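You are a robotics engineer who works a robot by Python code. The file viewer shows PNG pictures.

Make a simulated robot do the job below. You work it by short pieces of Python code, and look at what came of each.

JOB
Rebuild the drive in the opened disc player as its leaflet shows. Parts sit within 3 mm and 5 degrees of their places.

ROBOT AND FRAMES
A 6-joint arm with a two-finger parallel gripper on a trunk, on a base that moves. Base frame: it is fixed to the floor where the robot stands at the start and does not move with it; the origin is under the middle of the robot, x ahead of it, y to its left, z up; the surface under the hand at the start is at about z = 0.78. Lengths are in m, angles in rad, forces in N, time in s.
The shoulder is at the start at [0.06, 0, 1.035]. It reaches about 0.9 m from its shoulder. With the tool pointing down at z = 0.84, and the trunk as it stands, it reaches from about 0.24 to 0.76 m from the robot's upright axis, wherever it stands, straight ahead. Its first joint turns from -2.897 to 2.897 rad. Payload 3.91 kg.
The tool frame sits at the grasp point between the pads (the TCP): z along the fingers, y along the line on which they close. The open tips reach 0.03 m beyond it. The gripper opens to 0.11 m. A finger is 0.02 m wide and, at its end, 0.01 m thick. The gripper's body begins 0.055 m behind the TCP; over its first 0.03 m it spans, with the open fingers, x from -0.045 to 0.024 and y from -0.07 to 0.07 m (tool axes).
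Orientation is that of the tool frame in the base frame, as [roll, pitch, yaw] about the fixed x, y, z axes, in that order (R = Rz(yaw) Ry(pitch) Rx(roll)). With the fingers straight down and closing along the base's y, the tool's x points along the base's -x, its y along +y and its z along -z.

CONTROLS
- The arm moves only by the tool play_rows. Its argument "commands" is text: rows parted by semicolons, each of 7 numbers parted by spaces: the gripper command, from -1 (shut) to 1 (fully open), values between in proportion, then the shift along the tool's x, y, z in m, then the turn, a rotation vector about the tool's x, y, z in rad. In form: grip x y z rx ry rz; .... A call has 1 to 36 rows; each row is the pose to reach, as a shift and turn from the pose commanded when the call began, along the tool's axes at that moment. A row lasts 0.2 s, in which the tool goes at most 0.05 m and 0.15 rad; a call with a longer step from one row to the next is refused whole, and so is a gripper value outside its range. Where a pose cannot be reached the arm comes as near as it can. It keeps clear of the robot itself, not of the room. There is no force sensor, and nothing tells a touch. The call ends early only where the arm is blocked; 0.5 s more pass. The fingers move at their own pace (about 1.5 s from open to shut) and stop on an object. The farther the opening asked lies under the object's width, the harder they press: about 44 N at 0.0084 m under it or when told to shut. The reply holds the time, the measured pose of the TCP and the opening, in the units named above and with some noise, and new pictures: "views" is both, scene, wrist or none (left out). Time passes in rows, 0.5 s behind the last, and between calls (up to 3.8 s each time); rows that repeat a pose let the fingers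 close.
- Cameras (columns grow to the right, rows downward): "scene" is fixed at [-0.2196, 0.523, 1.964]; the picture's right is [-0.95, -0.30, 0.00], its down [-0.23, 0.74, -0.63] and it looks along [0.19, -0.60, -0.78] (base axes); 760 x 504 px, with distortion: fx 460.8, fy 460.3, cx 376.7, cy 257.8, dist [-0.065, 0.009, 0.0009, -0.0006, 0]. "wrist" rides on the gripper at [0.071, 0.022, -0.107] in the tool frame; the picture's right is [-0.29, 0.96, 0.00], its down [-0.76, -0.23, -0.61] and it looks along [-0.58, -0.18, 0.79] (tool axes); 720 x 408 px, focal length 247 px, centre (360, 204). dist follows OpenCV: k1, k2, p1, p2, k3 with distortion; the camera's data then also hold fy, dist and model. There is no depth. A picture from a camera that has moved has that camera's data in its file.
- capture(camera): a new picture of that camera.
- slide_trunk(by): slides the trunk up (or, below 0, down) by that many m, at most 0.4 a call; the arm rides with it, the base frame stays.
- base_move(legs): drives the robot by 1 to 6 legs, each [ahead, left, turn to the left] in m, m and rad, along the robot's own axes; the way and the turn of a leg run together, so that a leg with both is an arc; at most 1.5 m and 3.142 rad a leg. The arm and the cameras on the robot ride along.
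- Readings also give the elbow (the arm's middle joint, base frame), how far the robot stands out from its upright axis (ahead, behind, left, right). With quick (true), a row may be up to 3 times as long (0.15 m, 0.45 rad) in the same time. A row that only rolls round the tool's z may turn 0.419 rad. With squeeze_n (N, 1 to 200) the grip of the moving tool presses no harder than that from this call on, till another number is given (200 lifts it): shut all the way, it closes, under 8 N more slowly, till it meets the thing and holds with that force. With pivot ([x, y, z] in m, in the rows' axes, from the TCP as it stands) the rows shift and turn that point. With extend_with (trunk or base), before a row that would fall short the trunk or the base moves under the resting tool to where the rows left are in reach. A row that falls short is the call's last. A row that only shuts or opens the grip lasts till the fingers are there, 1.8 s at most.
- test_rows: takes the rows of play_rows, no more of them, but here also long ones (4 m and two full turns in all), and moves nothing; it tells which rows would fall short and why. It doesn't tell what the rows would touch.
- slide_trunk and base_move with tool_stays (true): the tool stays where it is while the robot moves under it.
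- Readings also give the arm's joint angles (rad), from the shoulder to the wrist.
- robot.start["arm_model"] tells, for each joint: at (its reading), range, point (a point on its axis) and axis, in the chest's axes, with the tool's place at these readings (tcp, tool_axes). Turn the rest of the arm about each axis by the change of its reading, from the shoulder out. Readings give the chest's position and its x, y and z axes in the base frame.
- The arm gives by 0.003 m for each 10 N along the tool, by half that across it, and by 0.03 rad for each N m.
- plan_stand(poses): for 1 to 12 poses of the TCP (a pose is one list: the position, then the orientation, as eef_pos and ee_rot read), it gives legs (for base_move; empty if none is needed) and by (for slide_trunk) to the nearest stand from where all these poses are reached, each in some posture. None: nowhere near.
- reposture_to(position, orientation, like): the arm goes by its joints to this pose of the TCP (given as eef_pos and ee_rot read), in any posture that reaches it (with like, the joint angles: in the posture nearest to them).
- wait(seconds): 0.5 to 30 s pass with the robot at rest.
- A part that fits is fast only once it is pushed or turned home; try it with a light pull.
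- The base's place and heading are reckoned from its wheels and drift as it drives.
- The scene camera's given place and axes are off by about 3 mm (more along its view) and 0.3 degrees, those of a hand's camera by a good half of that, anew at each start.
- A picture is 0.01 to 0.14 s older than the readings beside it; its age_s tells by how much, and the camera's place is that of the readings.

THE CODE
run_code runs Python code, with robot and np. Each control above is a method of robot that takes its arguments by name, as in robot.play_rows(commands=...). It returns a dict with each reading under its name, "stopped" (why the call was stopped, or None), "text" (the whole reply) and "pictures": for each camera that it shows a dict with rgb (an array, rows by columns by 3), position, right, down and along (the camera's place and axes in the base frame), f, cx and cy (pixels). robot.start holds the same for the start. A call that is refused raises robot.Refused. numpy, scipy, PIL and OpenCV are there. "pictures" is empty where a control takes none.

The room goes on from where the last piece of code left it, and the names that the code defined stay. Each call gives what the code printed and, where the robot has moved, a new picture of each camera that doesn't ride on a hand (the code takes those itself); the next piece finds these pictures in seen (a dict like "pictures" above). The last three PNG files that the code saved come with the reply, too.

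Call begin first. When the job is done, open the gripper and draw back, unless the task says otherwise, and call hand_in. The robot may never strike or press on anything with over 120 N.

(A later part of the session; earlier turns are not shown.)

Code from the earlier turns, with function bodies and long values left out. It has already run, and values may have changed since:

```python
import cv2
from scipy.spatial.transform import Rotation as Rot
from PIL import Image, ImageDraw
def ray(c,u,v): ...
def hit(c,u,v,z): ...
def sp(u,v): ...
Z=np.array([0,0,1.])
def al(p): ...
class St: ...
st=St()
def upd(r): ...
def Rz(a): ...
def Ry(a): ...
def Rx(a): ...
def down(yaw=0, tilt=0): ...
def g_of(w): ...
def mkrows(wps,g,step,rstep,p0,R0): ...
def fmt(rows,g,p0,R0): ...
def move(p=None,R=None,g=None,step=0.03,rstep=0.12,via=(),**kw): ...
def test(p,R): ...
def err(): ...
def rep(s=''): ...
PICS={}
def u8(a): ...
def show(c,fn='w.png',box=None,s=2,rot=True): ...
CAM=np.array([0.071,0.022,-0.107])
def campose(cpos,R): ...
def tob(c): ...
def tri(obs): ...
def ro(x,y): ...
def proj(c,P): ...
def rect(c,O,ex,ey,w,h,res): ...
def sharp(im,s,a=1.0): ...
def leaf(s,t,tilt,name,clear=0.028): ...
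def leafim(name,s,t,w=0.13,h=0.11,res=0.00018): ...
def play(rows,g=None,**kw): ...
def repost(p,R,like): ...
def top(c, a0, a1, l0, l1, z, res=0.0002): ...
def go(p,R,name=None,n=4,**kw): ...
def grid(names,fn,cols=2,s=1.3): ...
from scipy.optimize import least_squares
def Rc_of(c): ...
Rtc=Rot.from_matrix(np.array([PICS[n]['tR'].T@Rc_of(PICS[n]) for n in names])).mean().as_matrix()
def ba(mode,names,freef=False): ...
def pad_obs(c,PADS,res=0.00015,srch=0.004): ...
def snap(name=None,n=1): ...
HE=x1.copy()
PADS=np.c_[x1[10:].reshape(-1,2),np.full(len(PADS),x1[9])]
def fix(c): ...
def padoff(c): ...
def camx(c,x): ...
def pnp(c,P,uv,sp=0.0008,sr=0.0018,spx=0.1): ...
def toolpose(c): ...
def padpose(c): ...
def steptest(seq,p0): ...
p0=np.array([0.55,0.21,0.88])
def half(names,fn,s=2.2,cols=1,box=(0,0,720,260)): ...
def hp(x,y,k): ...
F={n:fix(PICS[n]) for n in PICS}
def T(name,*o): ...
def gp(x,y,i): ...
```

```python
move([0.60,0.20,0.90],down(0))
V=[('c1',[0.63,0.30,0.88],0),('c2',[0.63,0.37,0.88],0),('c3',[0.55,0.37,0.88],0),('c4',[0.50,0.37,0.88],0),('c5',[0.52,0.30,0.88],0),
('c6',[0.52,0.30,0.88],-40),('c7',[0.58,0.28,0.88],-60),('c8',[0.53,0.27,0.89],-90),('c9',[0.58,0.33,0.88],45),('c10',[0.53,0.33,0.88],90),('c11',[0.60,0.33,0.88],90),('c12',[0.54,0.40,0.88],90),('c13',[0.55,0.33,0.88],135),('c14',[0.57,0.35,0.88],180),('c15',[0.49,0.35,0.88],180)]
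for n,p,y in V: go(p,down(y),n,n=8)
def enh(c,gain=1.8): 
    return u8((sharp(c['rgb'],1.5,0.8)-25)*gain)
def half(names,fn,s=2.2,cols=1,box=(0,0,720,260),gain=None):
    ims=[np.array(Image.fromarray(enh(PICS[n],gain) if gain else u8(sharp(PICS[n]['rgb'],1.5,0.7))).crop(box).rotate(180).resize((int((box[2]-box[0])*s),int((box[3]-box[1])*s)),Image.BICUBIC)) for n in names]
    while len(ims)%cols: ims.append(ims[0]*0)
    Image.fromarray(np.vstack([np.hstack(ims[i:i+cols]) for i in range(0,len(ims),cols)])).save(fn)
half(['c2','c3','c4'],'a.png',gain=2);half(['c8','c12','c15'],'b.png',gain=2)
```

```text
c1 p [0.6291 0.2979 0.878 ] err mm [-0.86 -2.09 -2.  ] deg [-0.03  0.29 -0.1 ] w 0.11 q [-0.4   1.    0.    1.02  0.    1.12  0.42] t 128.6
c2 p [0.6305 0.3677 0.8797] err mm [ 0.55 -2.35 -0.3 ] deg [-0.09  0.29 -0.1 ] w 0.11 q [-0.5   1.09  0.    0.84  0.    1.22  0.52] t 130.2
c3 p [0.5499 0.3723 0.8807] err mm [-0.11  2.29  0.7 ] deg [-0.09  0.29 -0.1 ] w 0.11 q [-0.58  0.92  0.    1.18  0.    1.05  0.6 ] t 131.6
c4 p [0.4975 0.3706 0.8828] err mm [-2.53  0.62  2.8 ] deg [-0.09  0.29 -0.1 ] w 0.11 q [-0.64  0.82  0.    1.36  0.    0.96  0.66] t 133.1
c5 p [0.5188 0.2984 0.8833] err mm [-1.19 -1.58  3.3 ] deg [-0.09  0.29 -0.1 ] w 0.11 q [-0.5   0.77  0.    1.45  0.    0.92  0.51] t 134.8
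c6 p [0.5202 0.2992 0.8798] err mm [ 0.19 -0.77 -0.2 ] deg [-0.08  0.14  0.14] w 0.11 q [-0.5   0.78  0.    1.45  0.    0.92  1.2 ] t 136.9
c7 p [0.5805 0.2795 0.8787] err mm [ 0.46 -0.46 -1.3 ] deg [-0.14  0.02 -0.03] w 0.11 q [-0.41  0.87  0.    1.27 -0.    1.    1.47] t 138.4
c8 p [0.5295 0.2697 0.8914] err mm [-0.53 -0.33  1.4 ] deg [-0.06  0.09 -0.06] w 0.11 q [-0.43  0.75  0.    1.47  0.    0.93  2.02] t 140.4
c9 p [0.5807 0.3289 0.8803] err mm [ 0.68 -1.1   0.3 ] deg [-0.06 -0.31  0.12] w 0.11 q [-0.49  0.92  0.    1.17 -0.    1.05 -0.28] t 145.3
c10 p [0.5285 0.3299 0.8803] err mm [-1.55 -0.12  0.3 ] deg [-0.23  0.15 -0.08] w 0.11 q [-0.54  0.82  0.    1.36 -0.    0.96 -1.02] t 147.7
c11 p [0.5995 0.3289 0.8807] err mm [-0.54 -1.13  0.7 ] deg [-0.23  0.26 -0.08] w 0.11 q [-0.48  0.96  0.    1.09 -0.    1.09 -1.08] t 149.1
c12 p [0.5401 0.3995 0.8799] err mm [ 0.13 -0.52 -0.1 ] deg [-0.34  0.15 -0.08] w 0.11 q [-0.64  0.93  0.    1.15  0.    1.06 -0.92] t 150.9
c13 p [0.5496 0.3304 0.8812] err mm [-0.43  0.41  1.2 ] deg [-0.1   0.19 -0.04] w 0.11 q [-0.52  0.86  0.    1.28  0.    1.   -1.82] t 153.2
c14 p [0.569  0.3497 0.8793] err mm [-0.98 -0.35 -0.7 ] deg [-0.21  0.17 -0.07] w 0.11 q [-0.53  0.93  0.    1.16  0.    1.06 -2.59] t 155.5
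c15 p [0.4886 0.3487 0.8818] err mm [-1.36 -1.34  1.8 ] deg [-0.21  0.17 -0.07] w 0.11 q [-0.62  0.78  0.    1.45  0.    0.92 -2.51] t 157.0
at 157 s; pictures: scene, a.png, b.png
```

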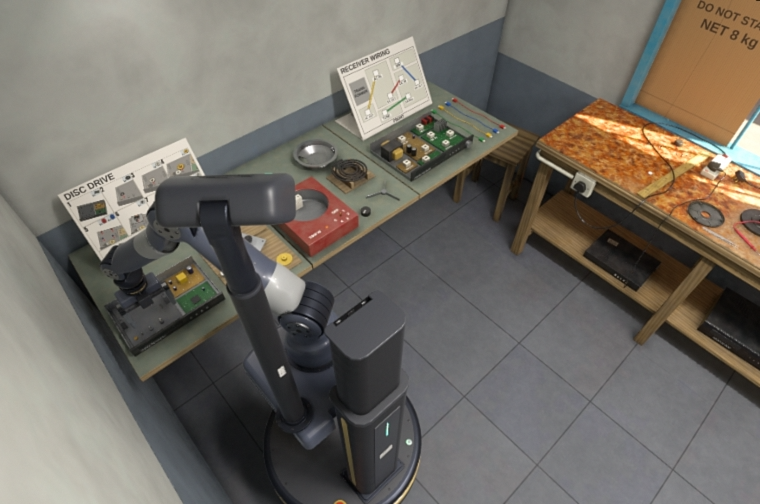

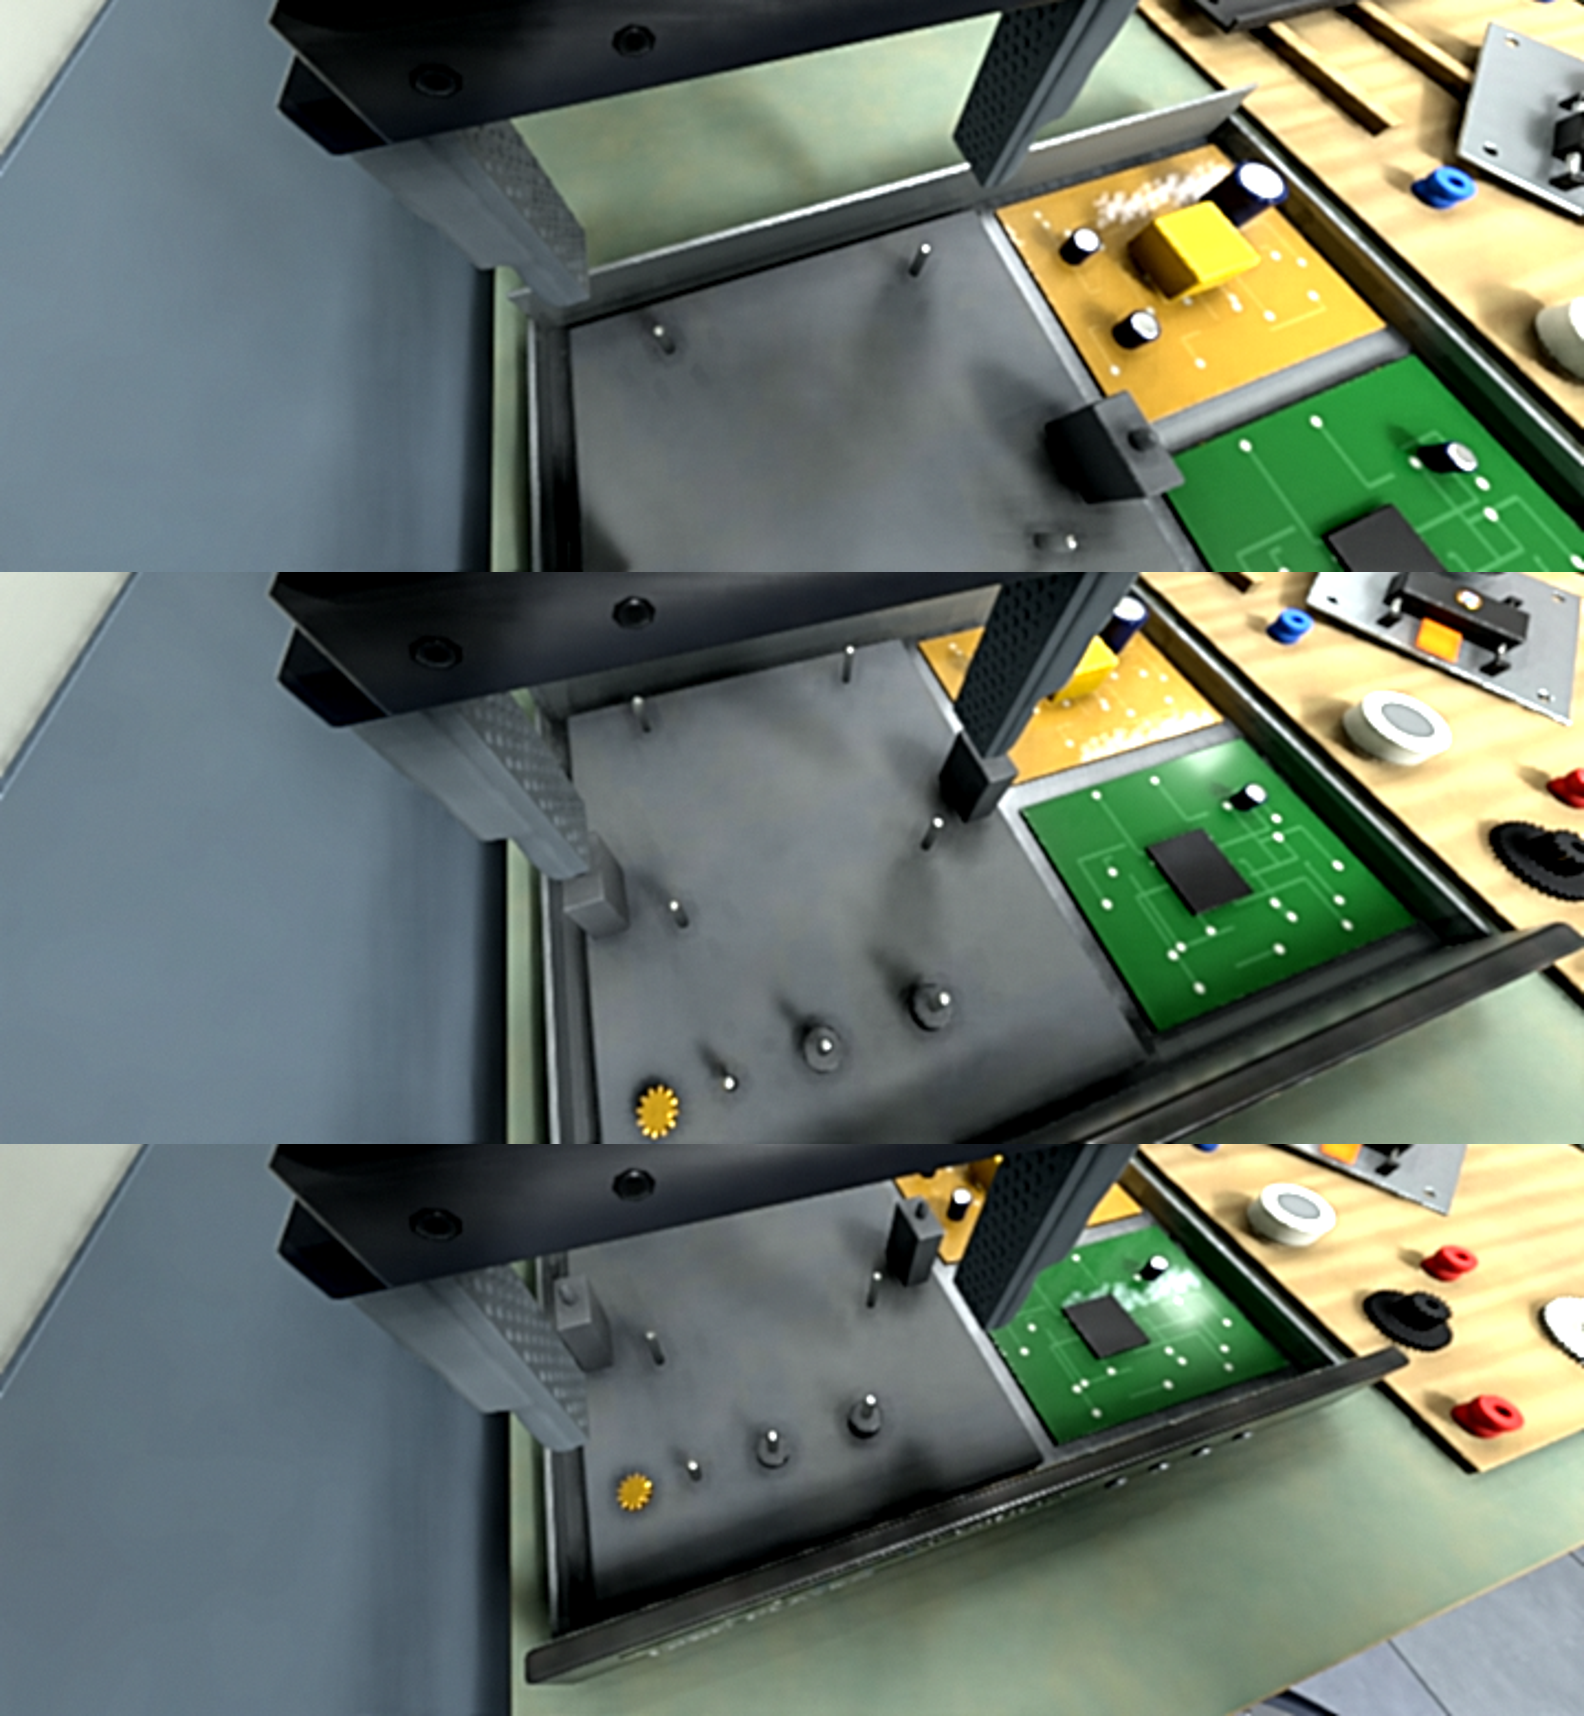

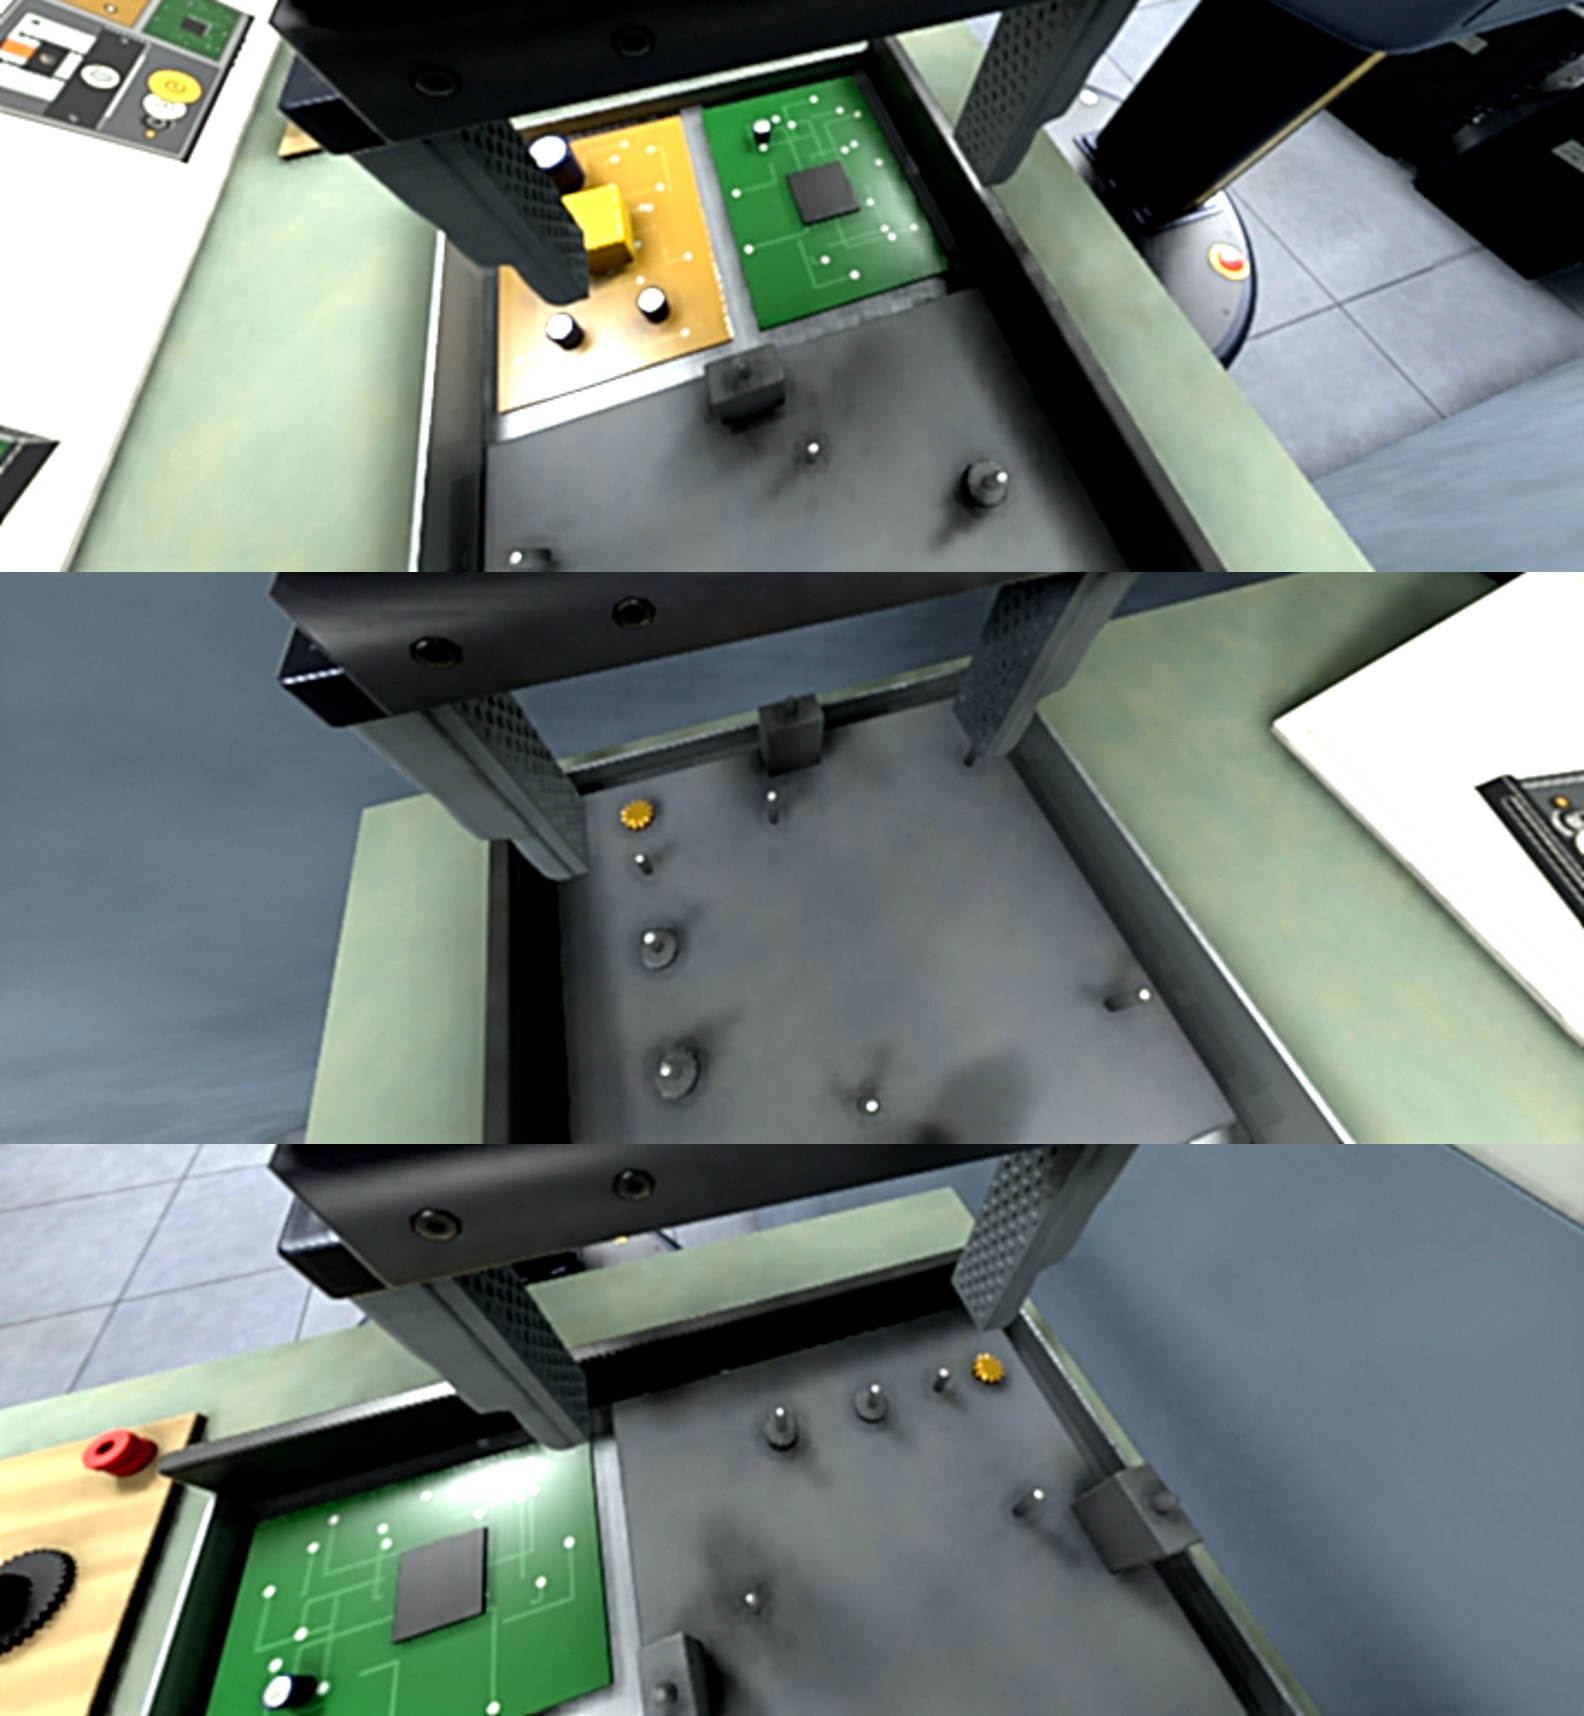

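```python
poly=np.array([ro(*p) for p in [(0,0),(0,50),(245,290),(250,390),(305,440),(330,433),(430,533),(470,543),(500,576),(538,568),(538,505),(468,403),(908,307),(866,418),(895,467),(947,417),(1037,287),(1072,277),(1147,160),(1142,140),(1242,0)]])
MASK=np.zeros((408,720),np.uint8); cv2.fillPoly(MASK,[poly.round().astype(np.int32)],1); MASK=cv2.dilate(MASK,np.ones((9,9),np.uint8))
F={n:fix(PICS[n]) for n in PICS}
Image.fromarray(np.hstack([u8(top(F[n],0.545,0.645,0.16,0.29,0.7878,0.0002)) for n in ('b4','c1','a8')])).save('a.png')
```

```text
at 157 s; pictures: a.png
```

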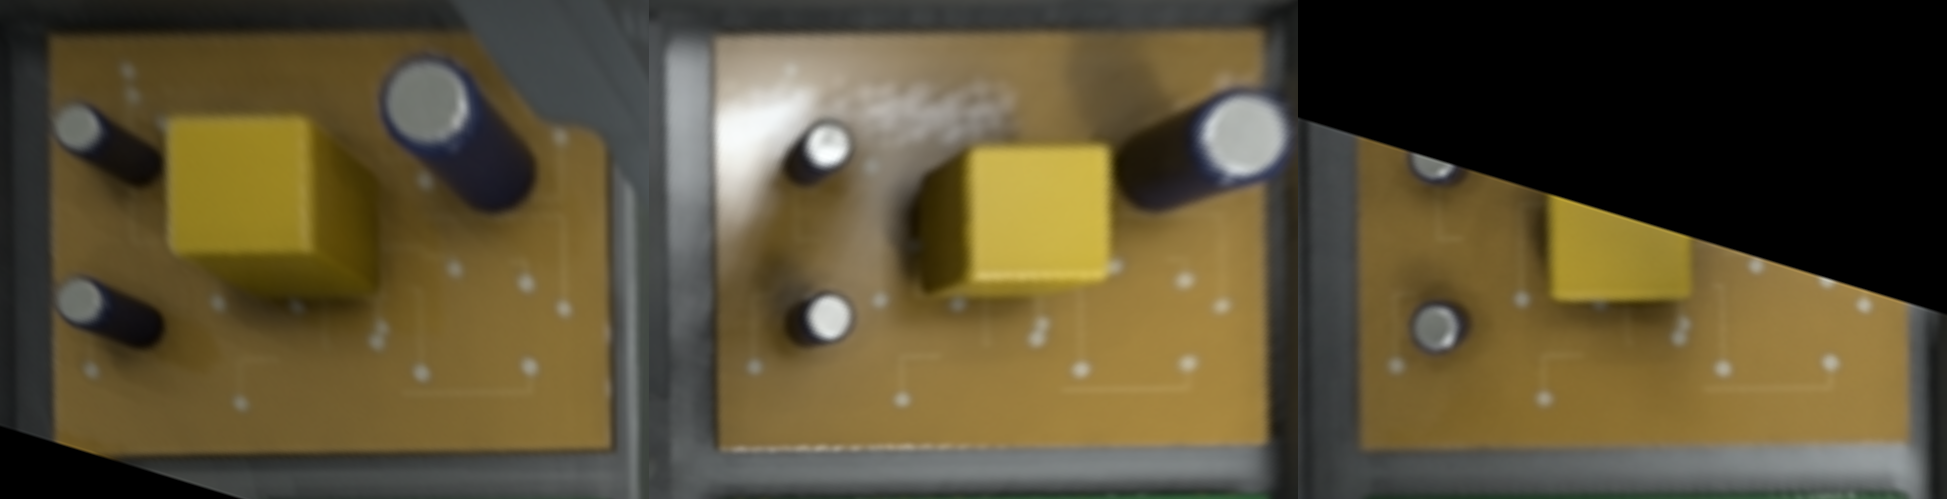

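```python
FE={}  # name: dict(P, kind, sig, ch, thr)
def addf(n,P,sig,ch,thr,sd=0.1): FE[n]=dict(P=np.array(P,float),sig=sig,ch=np.array(ch,float),thr=thr,sd=sd)
for i,P in enumerate(PADS):
    if i not in (7,8,13,14): addf('g%d'%i,P,0.0007,(.6,0,.4),12)
for i,(x,y) in enumerate([(1396,366),(1544,398),(1521,299),(1723,368),(1830,363),(1864,304),(1828,280),(1756,265)]):
    addf('o%d'%i,[0.645-y*0.0002,0.29-(x-1298)*0.0002,0.7878],0.0007,(0,0,1),10,0.12)
for n,P in dict(pin1=[0.4913,0.4095,0.8085],pin2=[0.4917,0.381,0.8082],pin3=[0.4922,0.345,0.810],dFR=[0.5402,0.3227,0.8139],dFL=[0.5398,0.4128,0.8143],dBL=[0.6198,0.4133,0.815],dBR=[0.620,0.3232,0.815]).items():
    addf(n,P,0.0007,(.33,.34,.33),9,0.15)
addf('pinion',[0.4905,0.4284,0.797],0.0028,(1,0,-1),8,0.25)
for n,P in dict(hblack=[0.4675,0.0969,0.7998],hwhite=[0.4355,0.026,0.7997],hyellow=[0.4558,-0.0692,0.7983]).items(): addf(n,P,0.0011,(-.33,-.34,-.33),5,0.2)
for n,P in dict(hred2=[0.484,0.055,0.7971],hred1=hit(F['b1'],*hp(711,440,0),0.7971)).items(): addf(n,P,0.0013,(-1,0,0),8,0.3)
for n,P in dict(hblue1=[0.5888,0.0957,0.798],hblue2=[0.671,-0.0911,0.7965]).items(): addf(n,P,0.0013,(0,0,-1),8,0.3)
for n,P in dict(ph1=[0.5228,0.0142,0.794],ph2=[0.5654,-0.0548,0.794],ph3=[0.6425,-0.0077,0.796],ph4=hit(F['b4'],*hp(796,228,0),0.795)).items(): addf(n,P,0.0012,(-.33,-.34,-.33),10,0.25)
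addf('lens',[0.5719,0.0173,0.8062],0.0013,(-1,0,1),8,0.2)
def blob(c,P,sig,ch,thr,srch=0.002,mask=MASK,ball=False):
    uv=proj(c,P)
    if (P-c['position'])@c['along']<0.02 or not(8<uv[0]<712 and 8<uv[1]<400): return None
    if mask is not None and mask[int(uv[1]),int(uv[0])]: return None
    res=sig/5; h=srch+sig*6; n=int(h/res)
    ex,ey=np.array([0,-1.,0]),np.array([-1.,0,0])
    if ball:
        d=P-c['position']; d/=np.linalg.norm(d); ex=np.cross(d,c['down']); ex/=np.linalg.norm(ex); ey=np.cross(d,ex)
    O=P-(ex+ey)*n*res
    im=rect(c,O,ex,ey,(2*n+1.5)*res,(2*n+1.5)*res,res); g=(im@ch).astype(np.float32)
    d=cv2.GaussianBlur(g,(0,0),5)-cv2.GaussianBlur(g,(0,0),10)
    k=int(srch/res)+1; w=d[n-k:n+k+1,n-k:n+k+1]; j=np.unravel_index(w.argmax(),w.shape)
    if min(j)==0 or max(j)==2*k or w.max()<thr: return None
    yy,xx=n-k+j[0],n-k+j[1]
    if im[yy-15:yy+16,xx-15:xx+16].sum(-1).min()==0: return None
    dxx=d[yy,xx-1]-2*d[yy,xx]+d[yy,xx+1]; dyy=d[yy-1,xx]-2*d[yy,xx]+d[yy+1,xx]; dxy=(d[yy+1,xx+1]+d[yy-1,xx-1]-d[yy+1,xx-1]-d[yy-1,xx+1])/4
    H=np.array([[dxx,dxy],[dxy,dyy]]); ev=np.linalg.eigvalsh(-H)
    if ev[0]<0.45*ev[1]: return None
    s=-np.linalg.solve(H,[(d[yy,xx+1]-d[yy,xx-1])/2,(d[yy+1,xx]-d[yy-1,xx])/2])
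    return proj(c,O+ex*(xx+s[0])*res+ey*(yy+s[1])*res)
PINS=['pin1','pin2','pin3','dFR','dFL','dBL','dBR']
def detect(c,srch,mask=MASK,keys=None):
    o={}
    for k in (keys or FE):
        f=FE[k]
        if np.linalg.norm(f['P']-c['position'])>0.36: continue
        uv=blob(c,f['P'],f['sig'],f['ch'],f['thr'],srch,mask,ball=k in PINS)
        if uv is not None: o[k]=uv
    return o
VN=[n for n in PICS if n[0] in 'abc']+['o1']
OB={n:detect(F[n],0.003) for n in VN}
print({n:len(o) for n,o in OB.items()})
from scipy.sparse import lil_matrix
def BA(VN,freeK=False):
    keys=[k for k in FE if sum(k in OB[n] for n in VN)>=2]; ki={k:i for i,k in enumerate(keys)}
    nv=len(VN)
    vi=np.array([i for i,n in enumerate(VN) for k in OB[n] if k in ki]); pi=np.array([ki[k] for n in VN for k in OB[n] if k in ki])
    uv=np.array([OB[n][k] for n in VN for k in OB[n] if k in ki]); sd=np.array([FE[keys[i]]['sd'] for i in pi])
    Rc0=np.array([Rc_of(PICS[n]) for n in VN]); Rt0=Rc0@Rtc.T; p0=np.array([PICS[n]['position'] for n in VN])
    def unp(x):
        v=x[10:10+6*nv].reshape(nv,6); P=x[10+6*nv:].reshape(-1,3)
        Rc=Rot.from_rotvec(v[:,3:]).as_matrix()@Rc0@Rot.from_rotvec(x[3:6]).as_matrix(); pc=p0+Rt0@x[:3]+v[:,:3]
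        return v,P,Rc,pc
    def rp(x):
        v,P,Rc,pc=unp(x); q=np.einsum('nij,ni->nj',Rc[vi],P[pi]-pc[vi]); xy=q[:,:2]/q[:,2:]
        xy=xy*(1+x[9]*(xy**2).sum(1,keepdims=True))
        return 247*(1+x[6])*xy+[359.5+x[7],203.5+x[8]]-uv
    def f(x):
        v=x[10:10+6*nv].reshape(nv,6); r=rp(x)/sd[:,None]; n2=(r**2).sum(1,keepdims=True); r=r*np.sqrt(4*np.log1p(n2/4)/(n2+1e-12))
        kk=np.array([0.01,2,2,0.01]) if freeK else np.array([1e-6,1e-4,1e-4,1e-6])
        return np.r_[r.ravel(),(v[:,:3]/0.0006).ravel(),(v[:,3:]/0.0015).ravel(),x[:3]/0.002,x[3:6]/0.004,x[6:10]/kk]
    x0=np.r_[HE[:6],np.zeros(4+6*nv),np.ravel([FE[k]['P'] for k in keys])]
    s=least_squares(f,x0,x_scale='jac',max_nfev=60)
    v,P,Rc,pc=unp(s.x); r=rp(s.x)
    cov=np.linalg.inv(s.jac.T@s.jac); sg=np.sqrt(np.diag(cov))
    print('cost',s.cost,'n',len(r),'med',np.median(np.linalg.norm(r,axis=1)),'HE mm',s.x[:3]*1000,sg[:3]*1000,'deg',np.degrees(s.x[3:6]),np.degrees(sg[3:6]),'K',s.x[6:10],sg[6:10])
    print('view dev mm',v[:,:3].std(0)*1000,'deg',np.degrees(v[:,3:].std(0)))
    cams={n:dict(PICS[n],position=pc[i],right=Rc[i,:,0],down=Rc[i,:,1],along=Rc[i,:,2],f=247*(1+s.x[6]),cx=359.5+s.x[7],cy=203.5+s.x[8]) for i,n in enumerate(VN)}
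    info={k:(P[i],(pi==i).sum(),np.median(np.linalg.norm(r[pi==i],axis=1))) for k,i in ki.items()}
    return s.x,cams,info,v
for it in range(2):
    x,cams,info,v=BA(VN)
    for k in info: FE[k]['P']=info[k][0]
    HE=x[:10].copy(); OB={n:detect(cams[n],0.0012) for n in VN}
x,cams,info,v=BA(VN)
for k in info: print(k,*info[k])
xk=BA(VN,True)
```

```text
{'a1': 23, 'a2': 19, 'a3': 27, 'a4': 20, 'a5': 8, 'a6': 21, 'a7': 21, 'a8': 26, 'a9': 18, 'b1': 19, 'b2': 11, 'b3': 8, 'b4': 15, 'b5': 2, 'b6': 2, 'c1': 15, 'c2': 14, 'c3': 24, 'c4': 16, 'c5': 24, 'c6': 15, 'c7': 19, 'c8': 22, 'c9': 13, 'c10': 13, 'c11': 3, 'c12': 6, 'c13': 12, 'c14': 21, 'c15': 16, 'o1': 0}
cost 186.1395845021599 n 473 med 0.06456314360127503 HE mm [-0.5267 -0.4015 -0.0882] [0.1502 0.1417 1.9982] deg [ 0.0254 -0.2312  0.0185] [0.0264 0.039  0.046 ] K [-0. -0.  0. -0.] [0.     0.0001 0.0001 0.    ]
view dev mm [0.4368 0.4346 0.5335] deg [0.0414 0.0307 0.0467]
cost 193.26962086764436 n 495 med 0.06340730669230658 HE mm [-0.535  -0.3871 -0.0907] [0.1492 0.1406 1.9982] deg [ 0.0275 -0.2385  0.0278] [0.026  0.0388 0.0457] K [-0. -0.  0. -0.] [0.     0.0001 0.0001 0.    ]
view dev mm [0.4429 0.4318 0.5433] deg [0.0416 0.0329 0.0443]
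cost 194.02112267969144 n 496 med 0.06377317241030847 HE mm [-0.5353 -0.3838 -0.0917] [0.1492 0.1406 1.9982] deg [ 0.0284 -0.2399  0.0289] [0.026  0.0387 0.0457] K [-0. -0.  0. -0.] [0.     0.0001 0.0001 0.    ]
view dev mm [0.4449 0.4321 0.5426] deg [0.0416 0.033  0.0444]
g0 [0.5405 0.2451 0.7901] 18 0.03907262848795692
g1 [0.5392 0.2179 0.7901] 18 0.06527948804527739
g2 [0.5119 0.2588 0.7901] 16 0.06173480626208021
g3 [0.5028 0.2681 0.7901] 18 0.05212048609043239
g4 [0.511  0.1835 0.7901] 16 0.06866054909656305
g5 [0.5048 0.189  0.7901] 16 0.0243085660740519
g6 [0.4893 0.1768 0.7901] 14 0.038571930230711246
g9 [0.4794 0.1873 0.7901] 15 0.04074619610723604
g10 [0.472  0.1922 0.7901] 14 0.05017293359575049
g11 [0.4728 0.2213 0.7901] 14 0.04746888936255425
g12 [0.4845 0.2393 0.7901] 16 0.055000834822375874
g15 [0.4712 0.2559 0.7901] 17 0.0381544913402269
o0 [0.5715 0.2704 0.7901] 20 0.05430907015489187
o1 [0.5648 0.2409 0.7901] 18 0.0476021226012696
o2 [0.5847 0.2452 0.7902] 16 0.10038955092439533
o3 [0.5707 0.2051 0.7901] 16 0.051284399466670474
o4 [0.5718 0.1836 0.7901] 14 0.034962046018230816
o5 [0.5832 0.1768 0.7901] 10 0.02671936100241174
o6 [0.5883 0.1842 0.7901] 14 0.04612177851961255
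o7 [0.5912 0.1983 0.7901] 11 0.09843039391448256
pin1 [0.4908 0.407  0.8085] 14 0.1324079241223065
pin2 [0.491  0.3794 0.8131] 15 0.16185242993828536
pin3 [0.4912 0.3449 0.8176] 19 0.11385150502868457
dFR [0.5393 0.3225 0.8167] 21 0.16535055102969634
dFL [0.5387 0.4123 0.8167] 14 0.1529495701957818
dBL [0.6208 0.4129 0.8166] 10 0.11478611641306839
dBR [0.6215 0.323  0.8165] 18 0.15316030097465283
pinion [0.4907 0.4276 0.7997] 11 0.19119049266865412
hblack [0.4681 0.0978 0.8001] 10 0.07487778339422271
hwhite [0.4354 0.0271 0.8   ] 4 0.04505223652954423
hyellow [ 0.4548 -0.0682  0.7997] 3 0.09352319140348236
hred2 [0.4842 0.0557 0.7979] 6 0.1501068722387819
hred1 [0.4254 0.1156 0.7978] 10 0.1392234786428357
hblue1 [0.5907 0.0959 0.7979] 8 0.1363242808534364
hblue2 [ 0.6702 -0.0907  0.798 ] 3 0.1848515290022985
ph1 [0.5222 0.0141 0.7891] 5 0.15605635147305946
ph2 [ 0.5654 -0.055   0.7945] 2 0.0858851511673457
ph3 [ 0.6418 -0.0077  0.8   ] 4 0.1250493866294713
ph4 [0.5983 0.0618 0.7952] 5 0.14694422745581445
lens [0.5722 0.0171 0.8071] 3 0.10094486010607527
cost 191.71270414885714 n 496 med 0.06420022215960557 HE mm [-0.8982 -0.5202 -0.0993] [0.2433 0.166  1.9982] deg [ 0.1025 -0.2358  0.0251] [0.0639 0.0389 0.0457] K [-0.003  -0.0006 -0.3726 -0.0004] [0.0015 0.086  0.2948 0.0002]
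view dev mm [0.4404 0.4408 0.5474] deg [0.0388 0.0339 0.044 ]
at 157 s; pictures: none, as the robot has not moved
```

```python
HE=x[:10].copy()
for k in info: FE[k]['P']=info[k][0]
C=cams
def side(c,P,w=0.016,z0=-0.026,z1=0.005,res=0.0001):
    d=P-c['position']; d[2]=0; d/=np.linalg.norm(d); ex=np.array([d[1],-d[0],0])
    return rect(c,P-ex*w/2+Z*z1,ex,-Z,w,z1-z0,res)
def elev(c,P):
    d=P-c['position']; return np.degrees(np.arctan2(np.hypot(d[0],d[1]),-d[2]))
rows=[]
for k in ['pin1','pin2','pin3','dFR','dBR']:
    P=FE[k]['P']; vs=sorted([n for n in VN if k in OB[n]],key=lambda n:-np.sin(np.radians(elev(C[n],P)))**1.5/np.linalg.norm(P-C[n]['position']))[:9]
    print(k,[(n,round(elev(C[n],P))) for n in vs])
    ims=[]
    for n in vs:
        im=sharp(side(C[n],P),8,1.0); m=np.median(im); im=u8((im-m)*3+120); im[::50,:6]=255; im[:8,80]=255; ims.append(im)
    rows.append(np.hstack(ims))
Image.fromarray(np.vstack(rows)).save('a.png')
```

```text
pin1 [('c14', 44), ('c10', 40), ('a8', 47), ('c9', 33), ('a7', 44), ('c15', 30), ('a5', 31), ('a9', 34), ('c5', 28)]
pin2 [('c14', 43), ('c13', 40), ('a8', 44), ('c10', 35), ('a7', 41), ('c9', 27), ('c15', 26), ('a9', 31), ('a5', 26)]
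pin3 [('c14', 42), ('c11', 36), ('c13', 36), ('a6', 41), ('a7', 37), ('c10', 27), ('c4', 25), ('a9', 28), ('c15', 23)]
dFR [('c4', 37), ('a2', 33), ('c3', 28), ('a8', 31), ('c5', 27), ('a4', 29), ('c11', 24), ('a7', 29), ('c13', 23)]
dBR [('c3', 42), ('b1', 63), ('c10', 37), ('a6', 42), ('a4', 42), ('a3', 40), ('c9', 33), ('c12', 31), ('a1', 34)]
at 157 s; pictures: a.png
```

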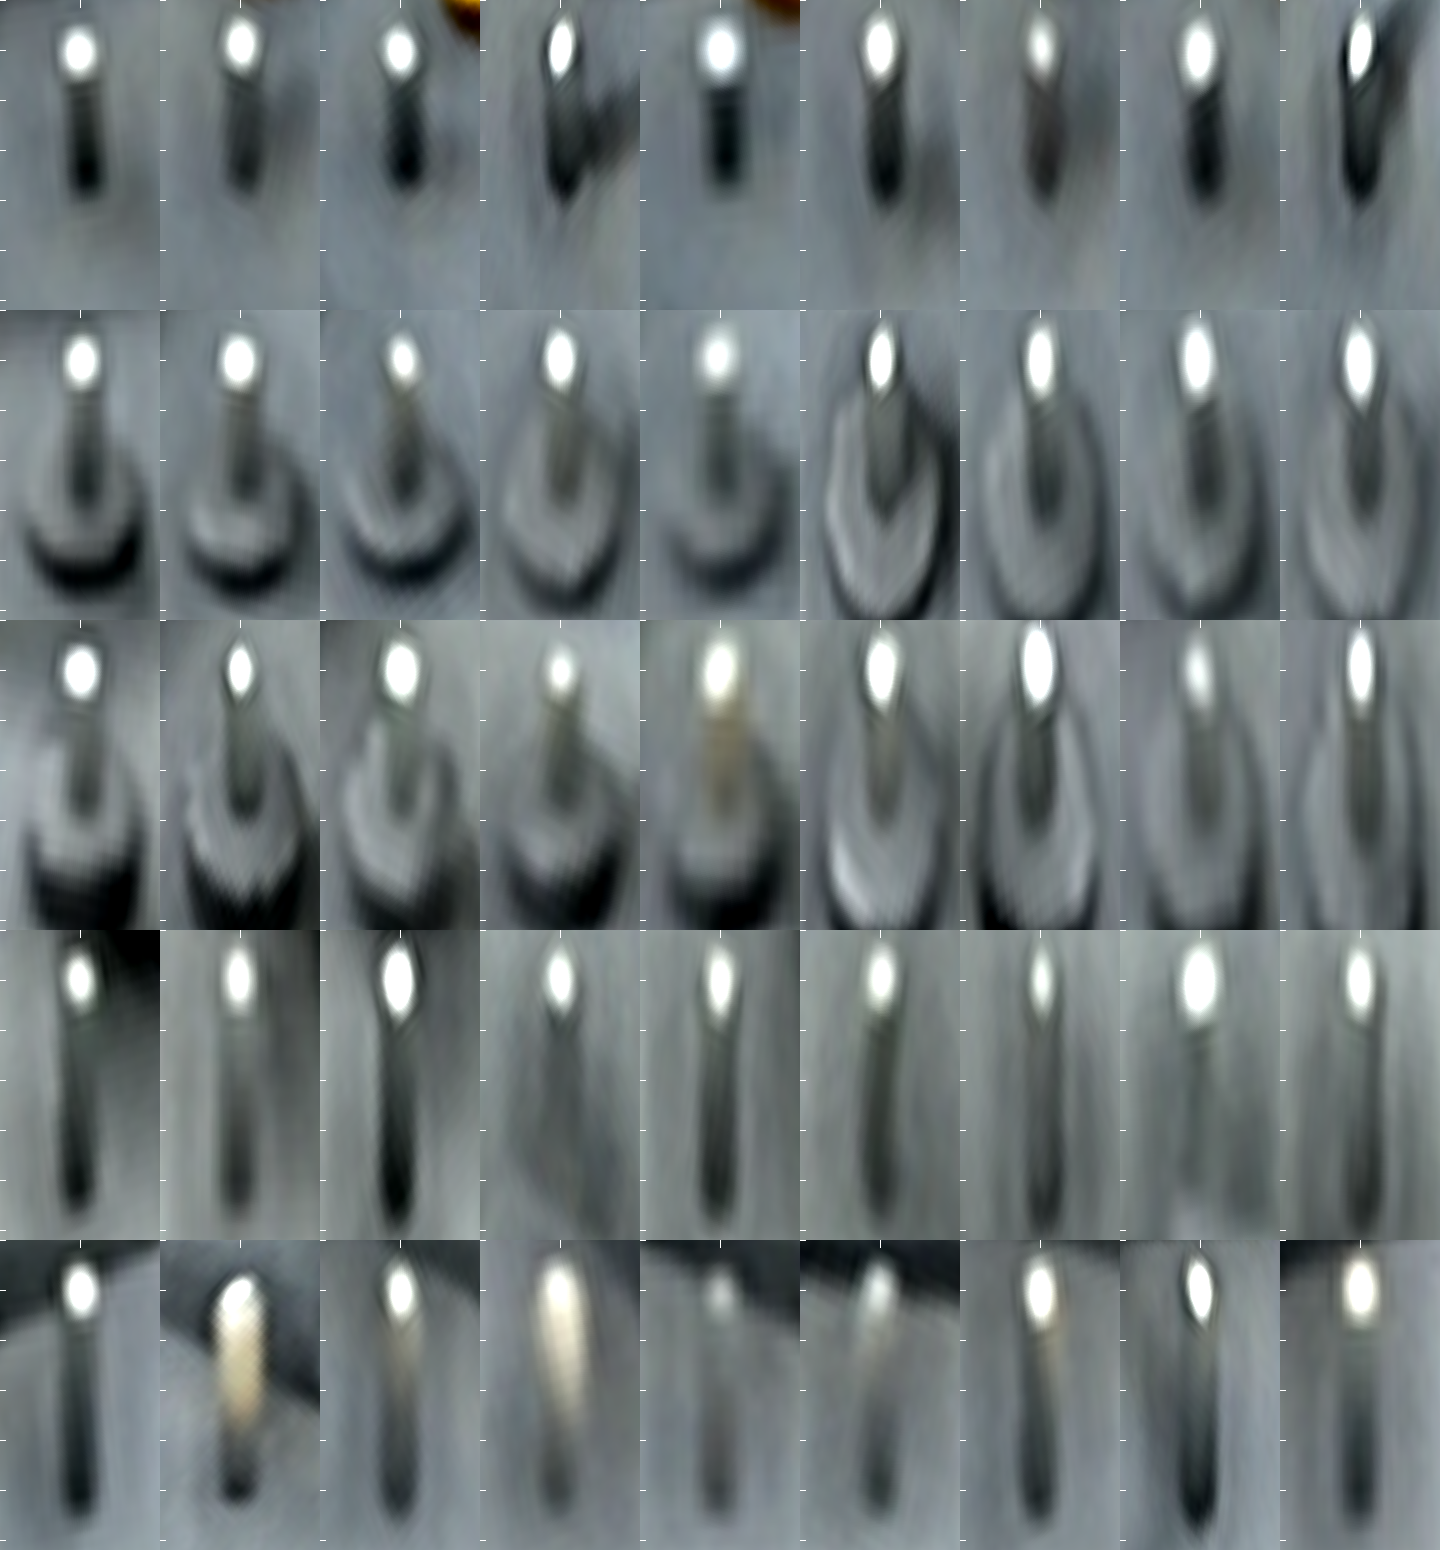

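```python
from scipy.ndimage import map_coordinates, gaussian_filter1d
def shaft(k,z0,z1):
    P=FE[k]['P']; E=[];b=[]
    for n in VN:
        if k not in OB[n]: continue
        c=C[n]
        if elev(c,P)<22: continue
        d=P-c['position']; d[2]=0; d/=np.linalg.norm(d); ex=np.array([d[1],-d[0],0])
        pr=side(c,P,0.016,z0,z1).mean((0,2)); dd=gaussian_filter1d(pr,20)-gaussian_filter1d(pr,10)
        j=65+dd[65:96].argmax()
        if dd[j]<1.5 or j in(65,95): continue
        s=0.5*(dd[j-1]-dd[j+1])/(dd[j-1]-2*dd[j]+dd[j+1]); E.append(ex[:2]); b.append((j+s-80)*0.1)
    E=np.array(E);b=np.array(b); s=least_squares(lambda x:E@x-b,[0,0],loss='soft_l1',f_scale=0.1)
    print(k,len(b),s.x.round(2),np.std(s.fun).round(2))
for k in ['pin1','pin2','pin3']: shaft(k,-0.013,-0.008)
for k in ['dFR','dFL','dBL','dBR']: shaft(k,-0.021,-0.015)
def samp(c,P):
    uv=proj(c,P); return np.stack([map_coordinates(c['rgb'][...,i],[uv[...,1],uv[...,0]],order=3 if False else 1,mode='nearest') for i in range(3)],-1),uv
def edges(c,cen,r,ch,srch=0.0015,n=48,mask=MASK,e1=np.array([1.,0,0]),e2=np.array([0,1.,0]),thr=0,arc=None,sm=3,absd=False):
    an=np.arange(n)*2*np.pi/n; rr=r+np.arange(-srch-0.0008,srch+0.00081,0.0001)
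    da=np.linspace(-.5,.5,7)*2*np.pi/n
    dirs=np.cos(an[:,None]+da)[...,None]*e1+np.sin(an[:,None]+da)[...,None]*e2
    v,uv=samp(c,cen+dirs[:,:,None,:]*rr[None,None,:,None]); v=v.mean(1); uv=uv[:,3]
    g=-gaussian_filter1d(v,sm,axis=1,order=1)*10
    g=np.linalg.norm(g,axis=-1) if absd else g@np.array(ch,float)
    out=[]; d=cen-c['position']; d=np.array([d@e1,d@e2]); d/=np.linalg.norm(d)
    for i in range(n):
        if arc is not None and not arc(np.cos(an[i])*d[0]+np.sin(an[i])*d[1]): continue
        j=8+g[i,8:-8].argmax()
        if j in(8,len(rr)-9) or g[i,j]<thr: continue
        u=uv[i,j]
        if not(3<u[0]<716 and 3<u[1]<404) or (mask is not None and mask[int(u[1]),int(u[0])]): continue
        s=0.5*(g[i,j-1]-g[i,j+1])/(g[i,j-1]-2*g[i,j]+g[i,j+1])
        out.append(proj(c,cen+dirs[i,3]*(rr[j]+s*0.0001)))
    return np.array(out).reshape(-1,2)
def rays(c,uv):
    return np.c_[(uv[:,0]-c['cx'])/c['f'],(uv[:,1]-c['cy'])/c['f'],np.ones(len(uv))]@Rc_of(c).T
def onz(c,uv,z):
    d=rays(c,uv); return c['position']+d*((z-c['position'][2])/d[:,2])[:,None]
def circ(name,cs,cen,r,ch,srch=0.0015,fixz=False,fixr=False,verbose=True,**kw):
    x=np.r_[cen,r].astype(float); xi=x.copy()
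    for it in range(3):
        E=[(c,edges(c,x[:3],x[3],ch,srch if it==0 else min(srch,0.001),**kw)) for c in cs]; E=[(c,e) for c,e in E if len(e)>5]
        def f(y): return np.r_[np.concatenate([(np.linalg.norm(onz(c,e,y[2])[:,:2]-y[:2],axis=1)-y[3])*1000 for c,e in E]),(y[2]-xi[2])*(1e6 if fixz else 1),(y[3]-xi[3])*(1e6 if fixr else 1)]
        s=least_squares(f,x,loss='cauchy',f_scale=0.15,x_scale=1e-3); x=s.x
    if verbose: print(name,(x*1000).round(2),'views',len(E),'n',len(s.fun),'mad',np.median(abs(s.fun)).round(3))
    return x
def near(P,d=0.27): return [C[n] for n in VN if np.linalg.norm(C[n]['position']-P)<d and (P-C[n]['position'])@C[n]['along']>0.05]
W=(.33,.34,.33)
for k,z in(('pin2',0.7985),('pin3',0.803)):
    P=FE[k]['P'].copy(); print(P*1000); P[2]=z; circ(k,near(P),P,0.0055,W,thr=2)
G={}
for k,r,ch in (('hblack',0.0143,(-1,0,0)),('hwhite',0.0195,(0,0,1)),('hyellow',0.025,(1,0,-1))):
    P=FE[k]['P'].copy(); print(k,P*1000); P[2]=0.790
    G[k]=circ(k+' disc far',near(P),P,r,ch,0.002,thr=3,arc=lambda t:t>-0.1)
    circ(k+' disc near',near(P),P,r,ch,0.002,thr=3,arc=lambda t:t<0.1)
for k,ch in (('hred1',(1,-1,0)),('hred2',(1,-1,0)),('hblue1',(-1,0,1)),('hblue2',(-1,0,1))):
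    P=FE[k]['P'].copy(); print(k,P*1000); G[k]=circ(k,near(P),P,0.006,ch,thr=3,arc=lambda t:t>-0.1)
P=np.array([0.528,0.1085,0.803]); G['clampin']=circ('clamp inner',near(P),P,0.009,(-.3,-.3,-.3),0.002,thr=5)
G['clamp']=circ('clamp outer',near(P),G['clampin'][:3],0.014,(0,0,1),0.002,thr=5,arc=lambda t:t>-0.1)
rows=[]
for P,vs in ((FE['hblack']['P'],['b1','b2','c5','a8','a2']),(FE['hwhite']['P'],['b1','b2','a8','a9','a2']),(FE['hyellow']['P'],['b1','b2','b4','a8','a2']),(FE['hred2']['P'],['b1','b2','c5','a8','a1']),(G['clamp'][:3],['b1','b2','c5','a8','a1'])):
    ims=[]
    for n in vs:
        im=u8(sharp(side(C[n],P,0.036,-0.022,0.008),8,1.0)); im[30::50,170:190:2]=(0,255,0); ims.append(im)
    rows.append(np.hstack(ims))
Image.fromarray(np.vstack(rows)).save('a.png')
```

```text
pin1 12 [0.43 0.34] 0.15
pin2 10 [0.38 0.32] 0.17
pin3 8 [0.18 0.1 ] 0.21
dFR 11 [0.33 0.29] 0.26
dFL 12 [0.41 0.49] 0.07
dBL 9 [0.83 0.96] 0.37
dBR 13 [-0.1   0.16] 0.12
[490.9706 379.4292 813.0953]
pin2 [491.04 379.38 799.93   5.33] views 14 n 499 mad 0.163
[491.1879 344.8577 817.6236]
pin3 [491.22 344.9  803.32   5.3 ] views 19 n 711 mad 0.222
hblack [468.0526  97.817  800.149 ]
hblack disc far [468.24  97.87 788.66  15.37] views 2 n 53 mad 0.078
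hblack disc near [468.25  97.86 787.81  15.37] views 2 n 53 mad 0.05
hwhite [435.4187  27.0885 799.9928]
hwhite disc far [435.51  27.07 789.57  20.37] views 2 n 54 mad 0.05
hwhite disc near [435.55  27.11 789.88  20.33] views 2 n 54 mad 0.087
hyellow [454.7939 -68.1818 799.7244]
hyellow disc far [454.69 -67.87 789.75  26.23] views 3 n 68 mad 0.044
hyellow disc near [454.77 -67.9  789.56  26.21] views 3 n 68 mad 0.059
hred1 [425.4466 115.5505 797.7993]
hred1 [406.63 105.5  921.09   2.11] views 1 n 27 mad 0.009
hred2 [484.1766  55.7254 797.8754]
hred2 [484.58  55.93 797.49   6.67] views 2 n 49 mad 0.063
hblue1 [590.7155  95.8548 797.9461]
hblue1 [591.33  96.17 797.28   6.73] views 2 n 54 mad 0.045
hblue2 [670.2256 -90.7496 798.0143]
hblue2 [670.5  -90.42 797.73   6.7 ] views 3 n 78 mad 0.106
clamp inner [528.28 108.35 802.7    9.79] views 6 n 221 mad 0.091
clamp outer [528.14 108.29 802.27  14.98] views 6 n 121 mad 0.057
at 157 s; pictures: a.png
```

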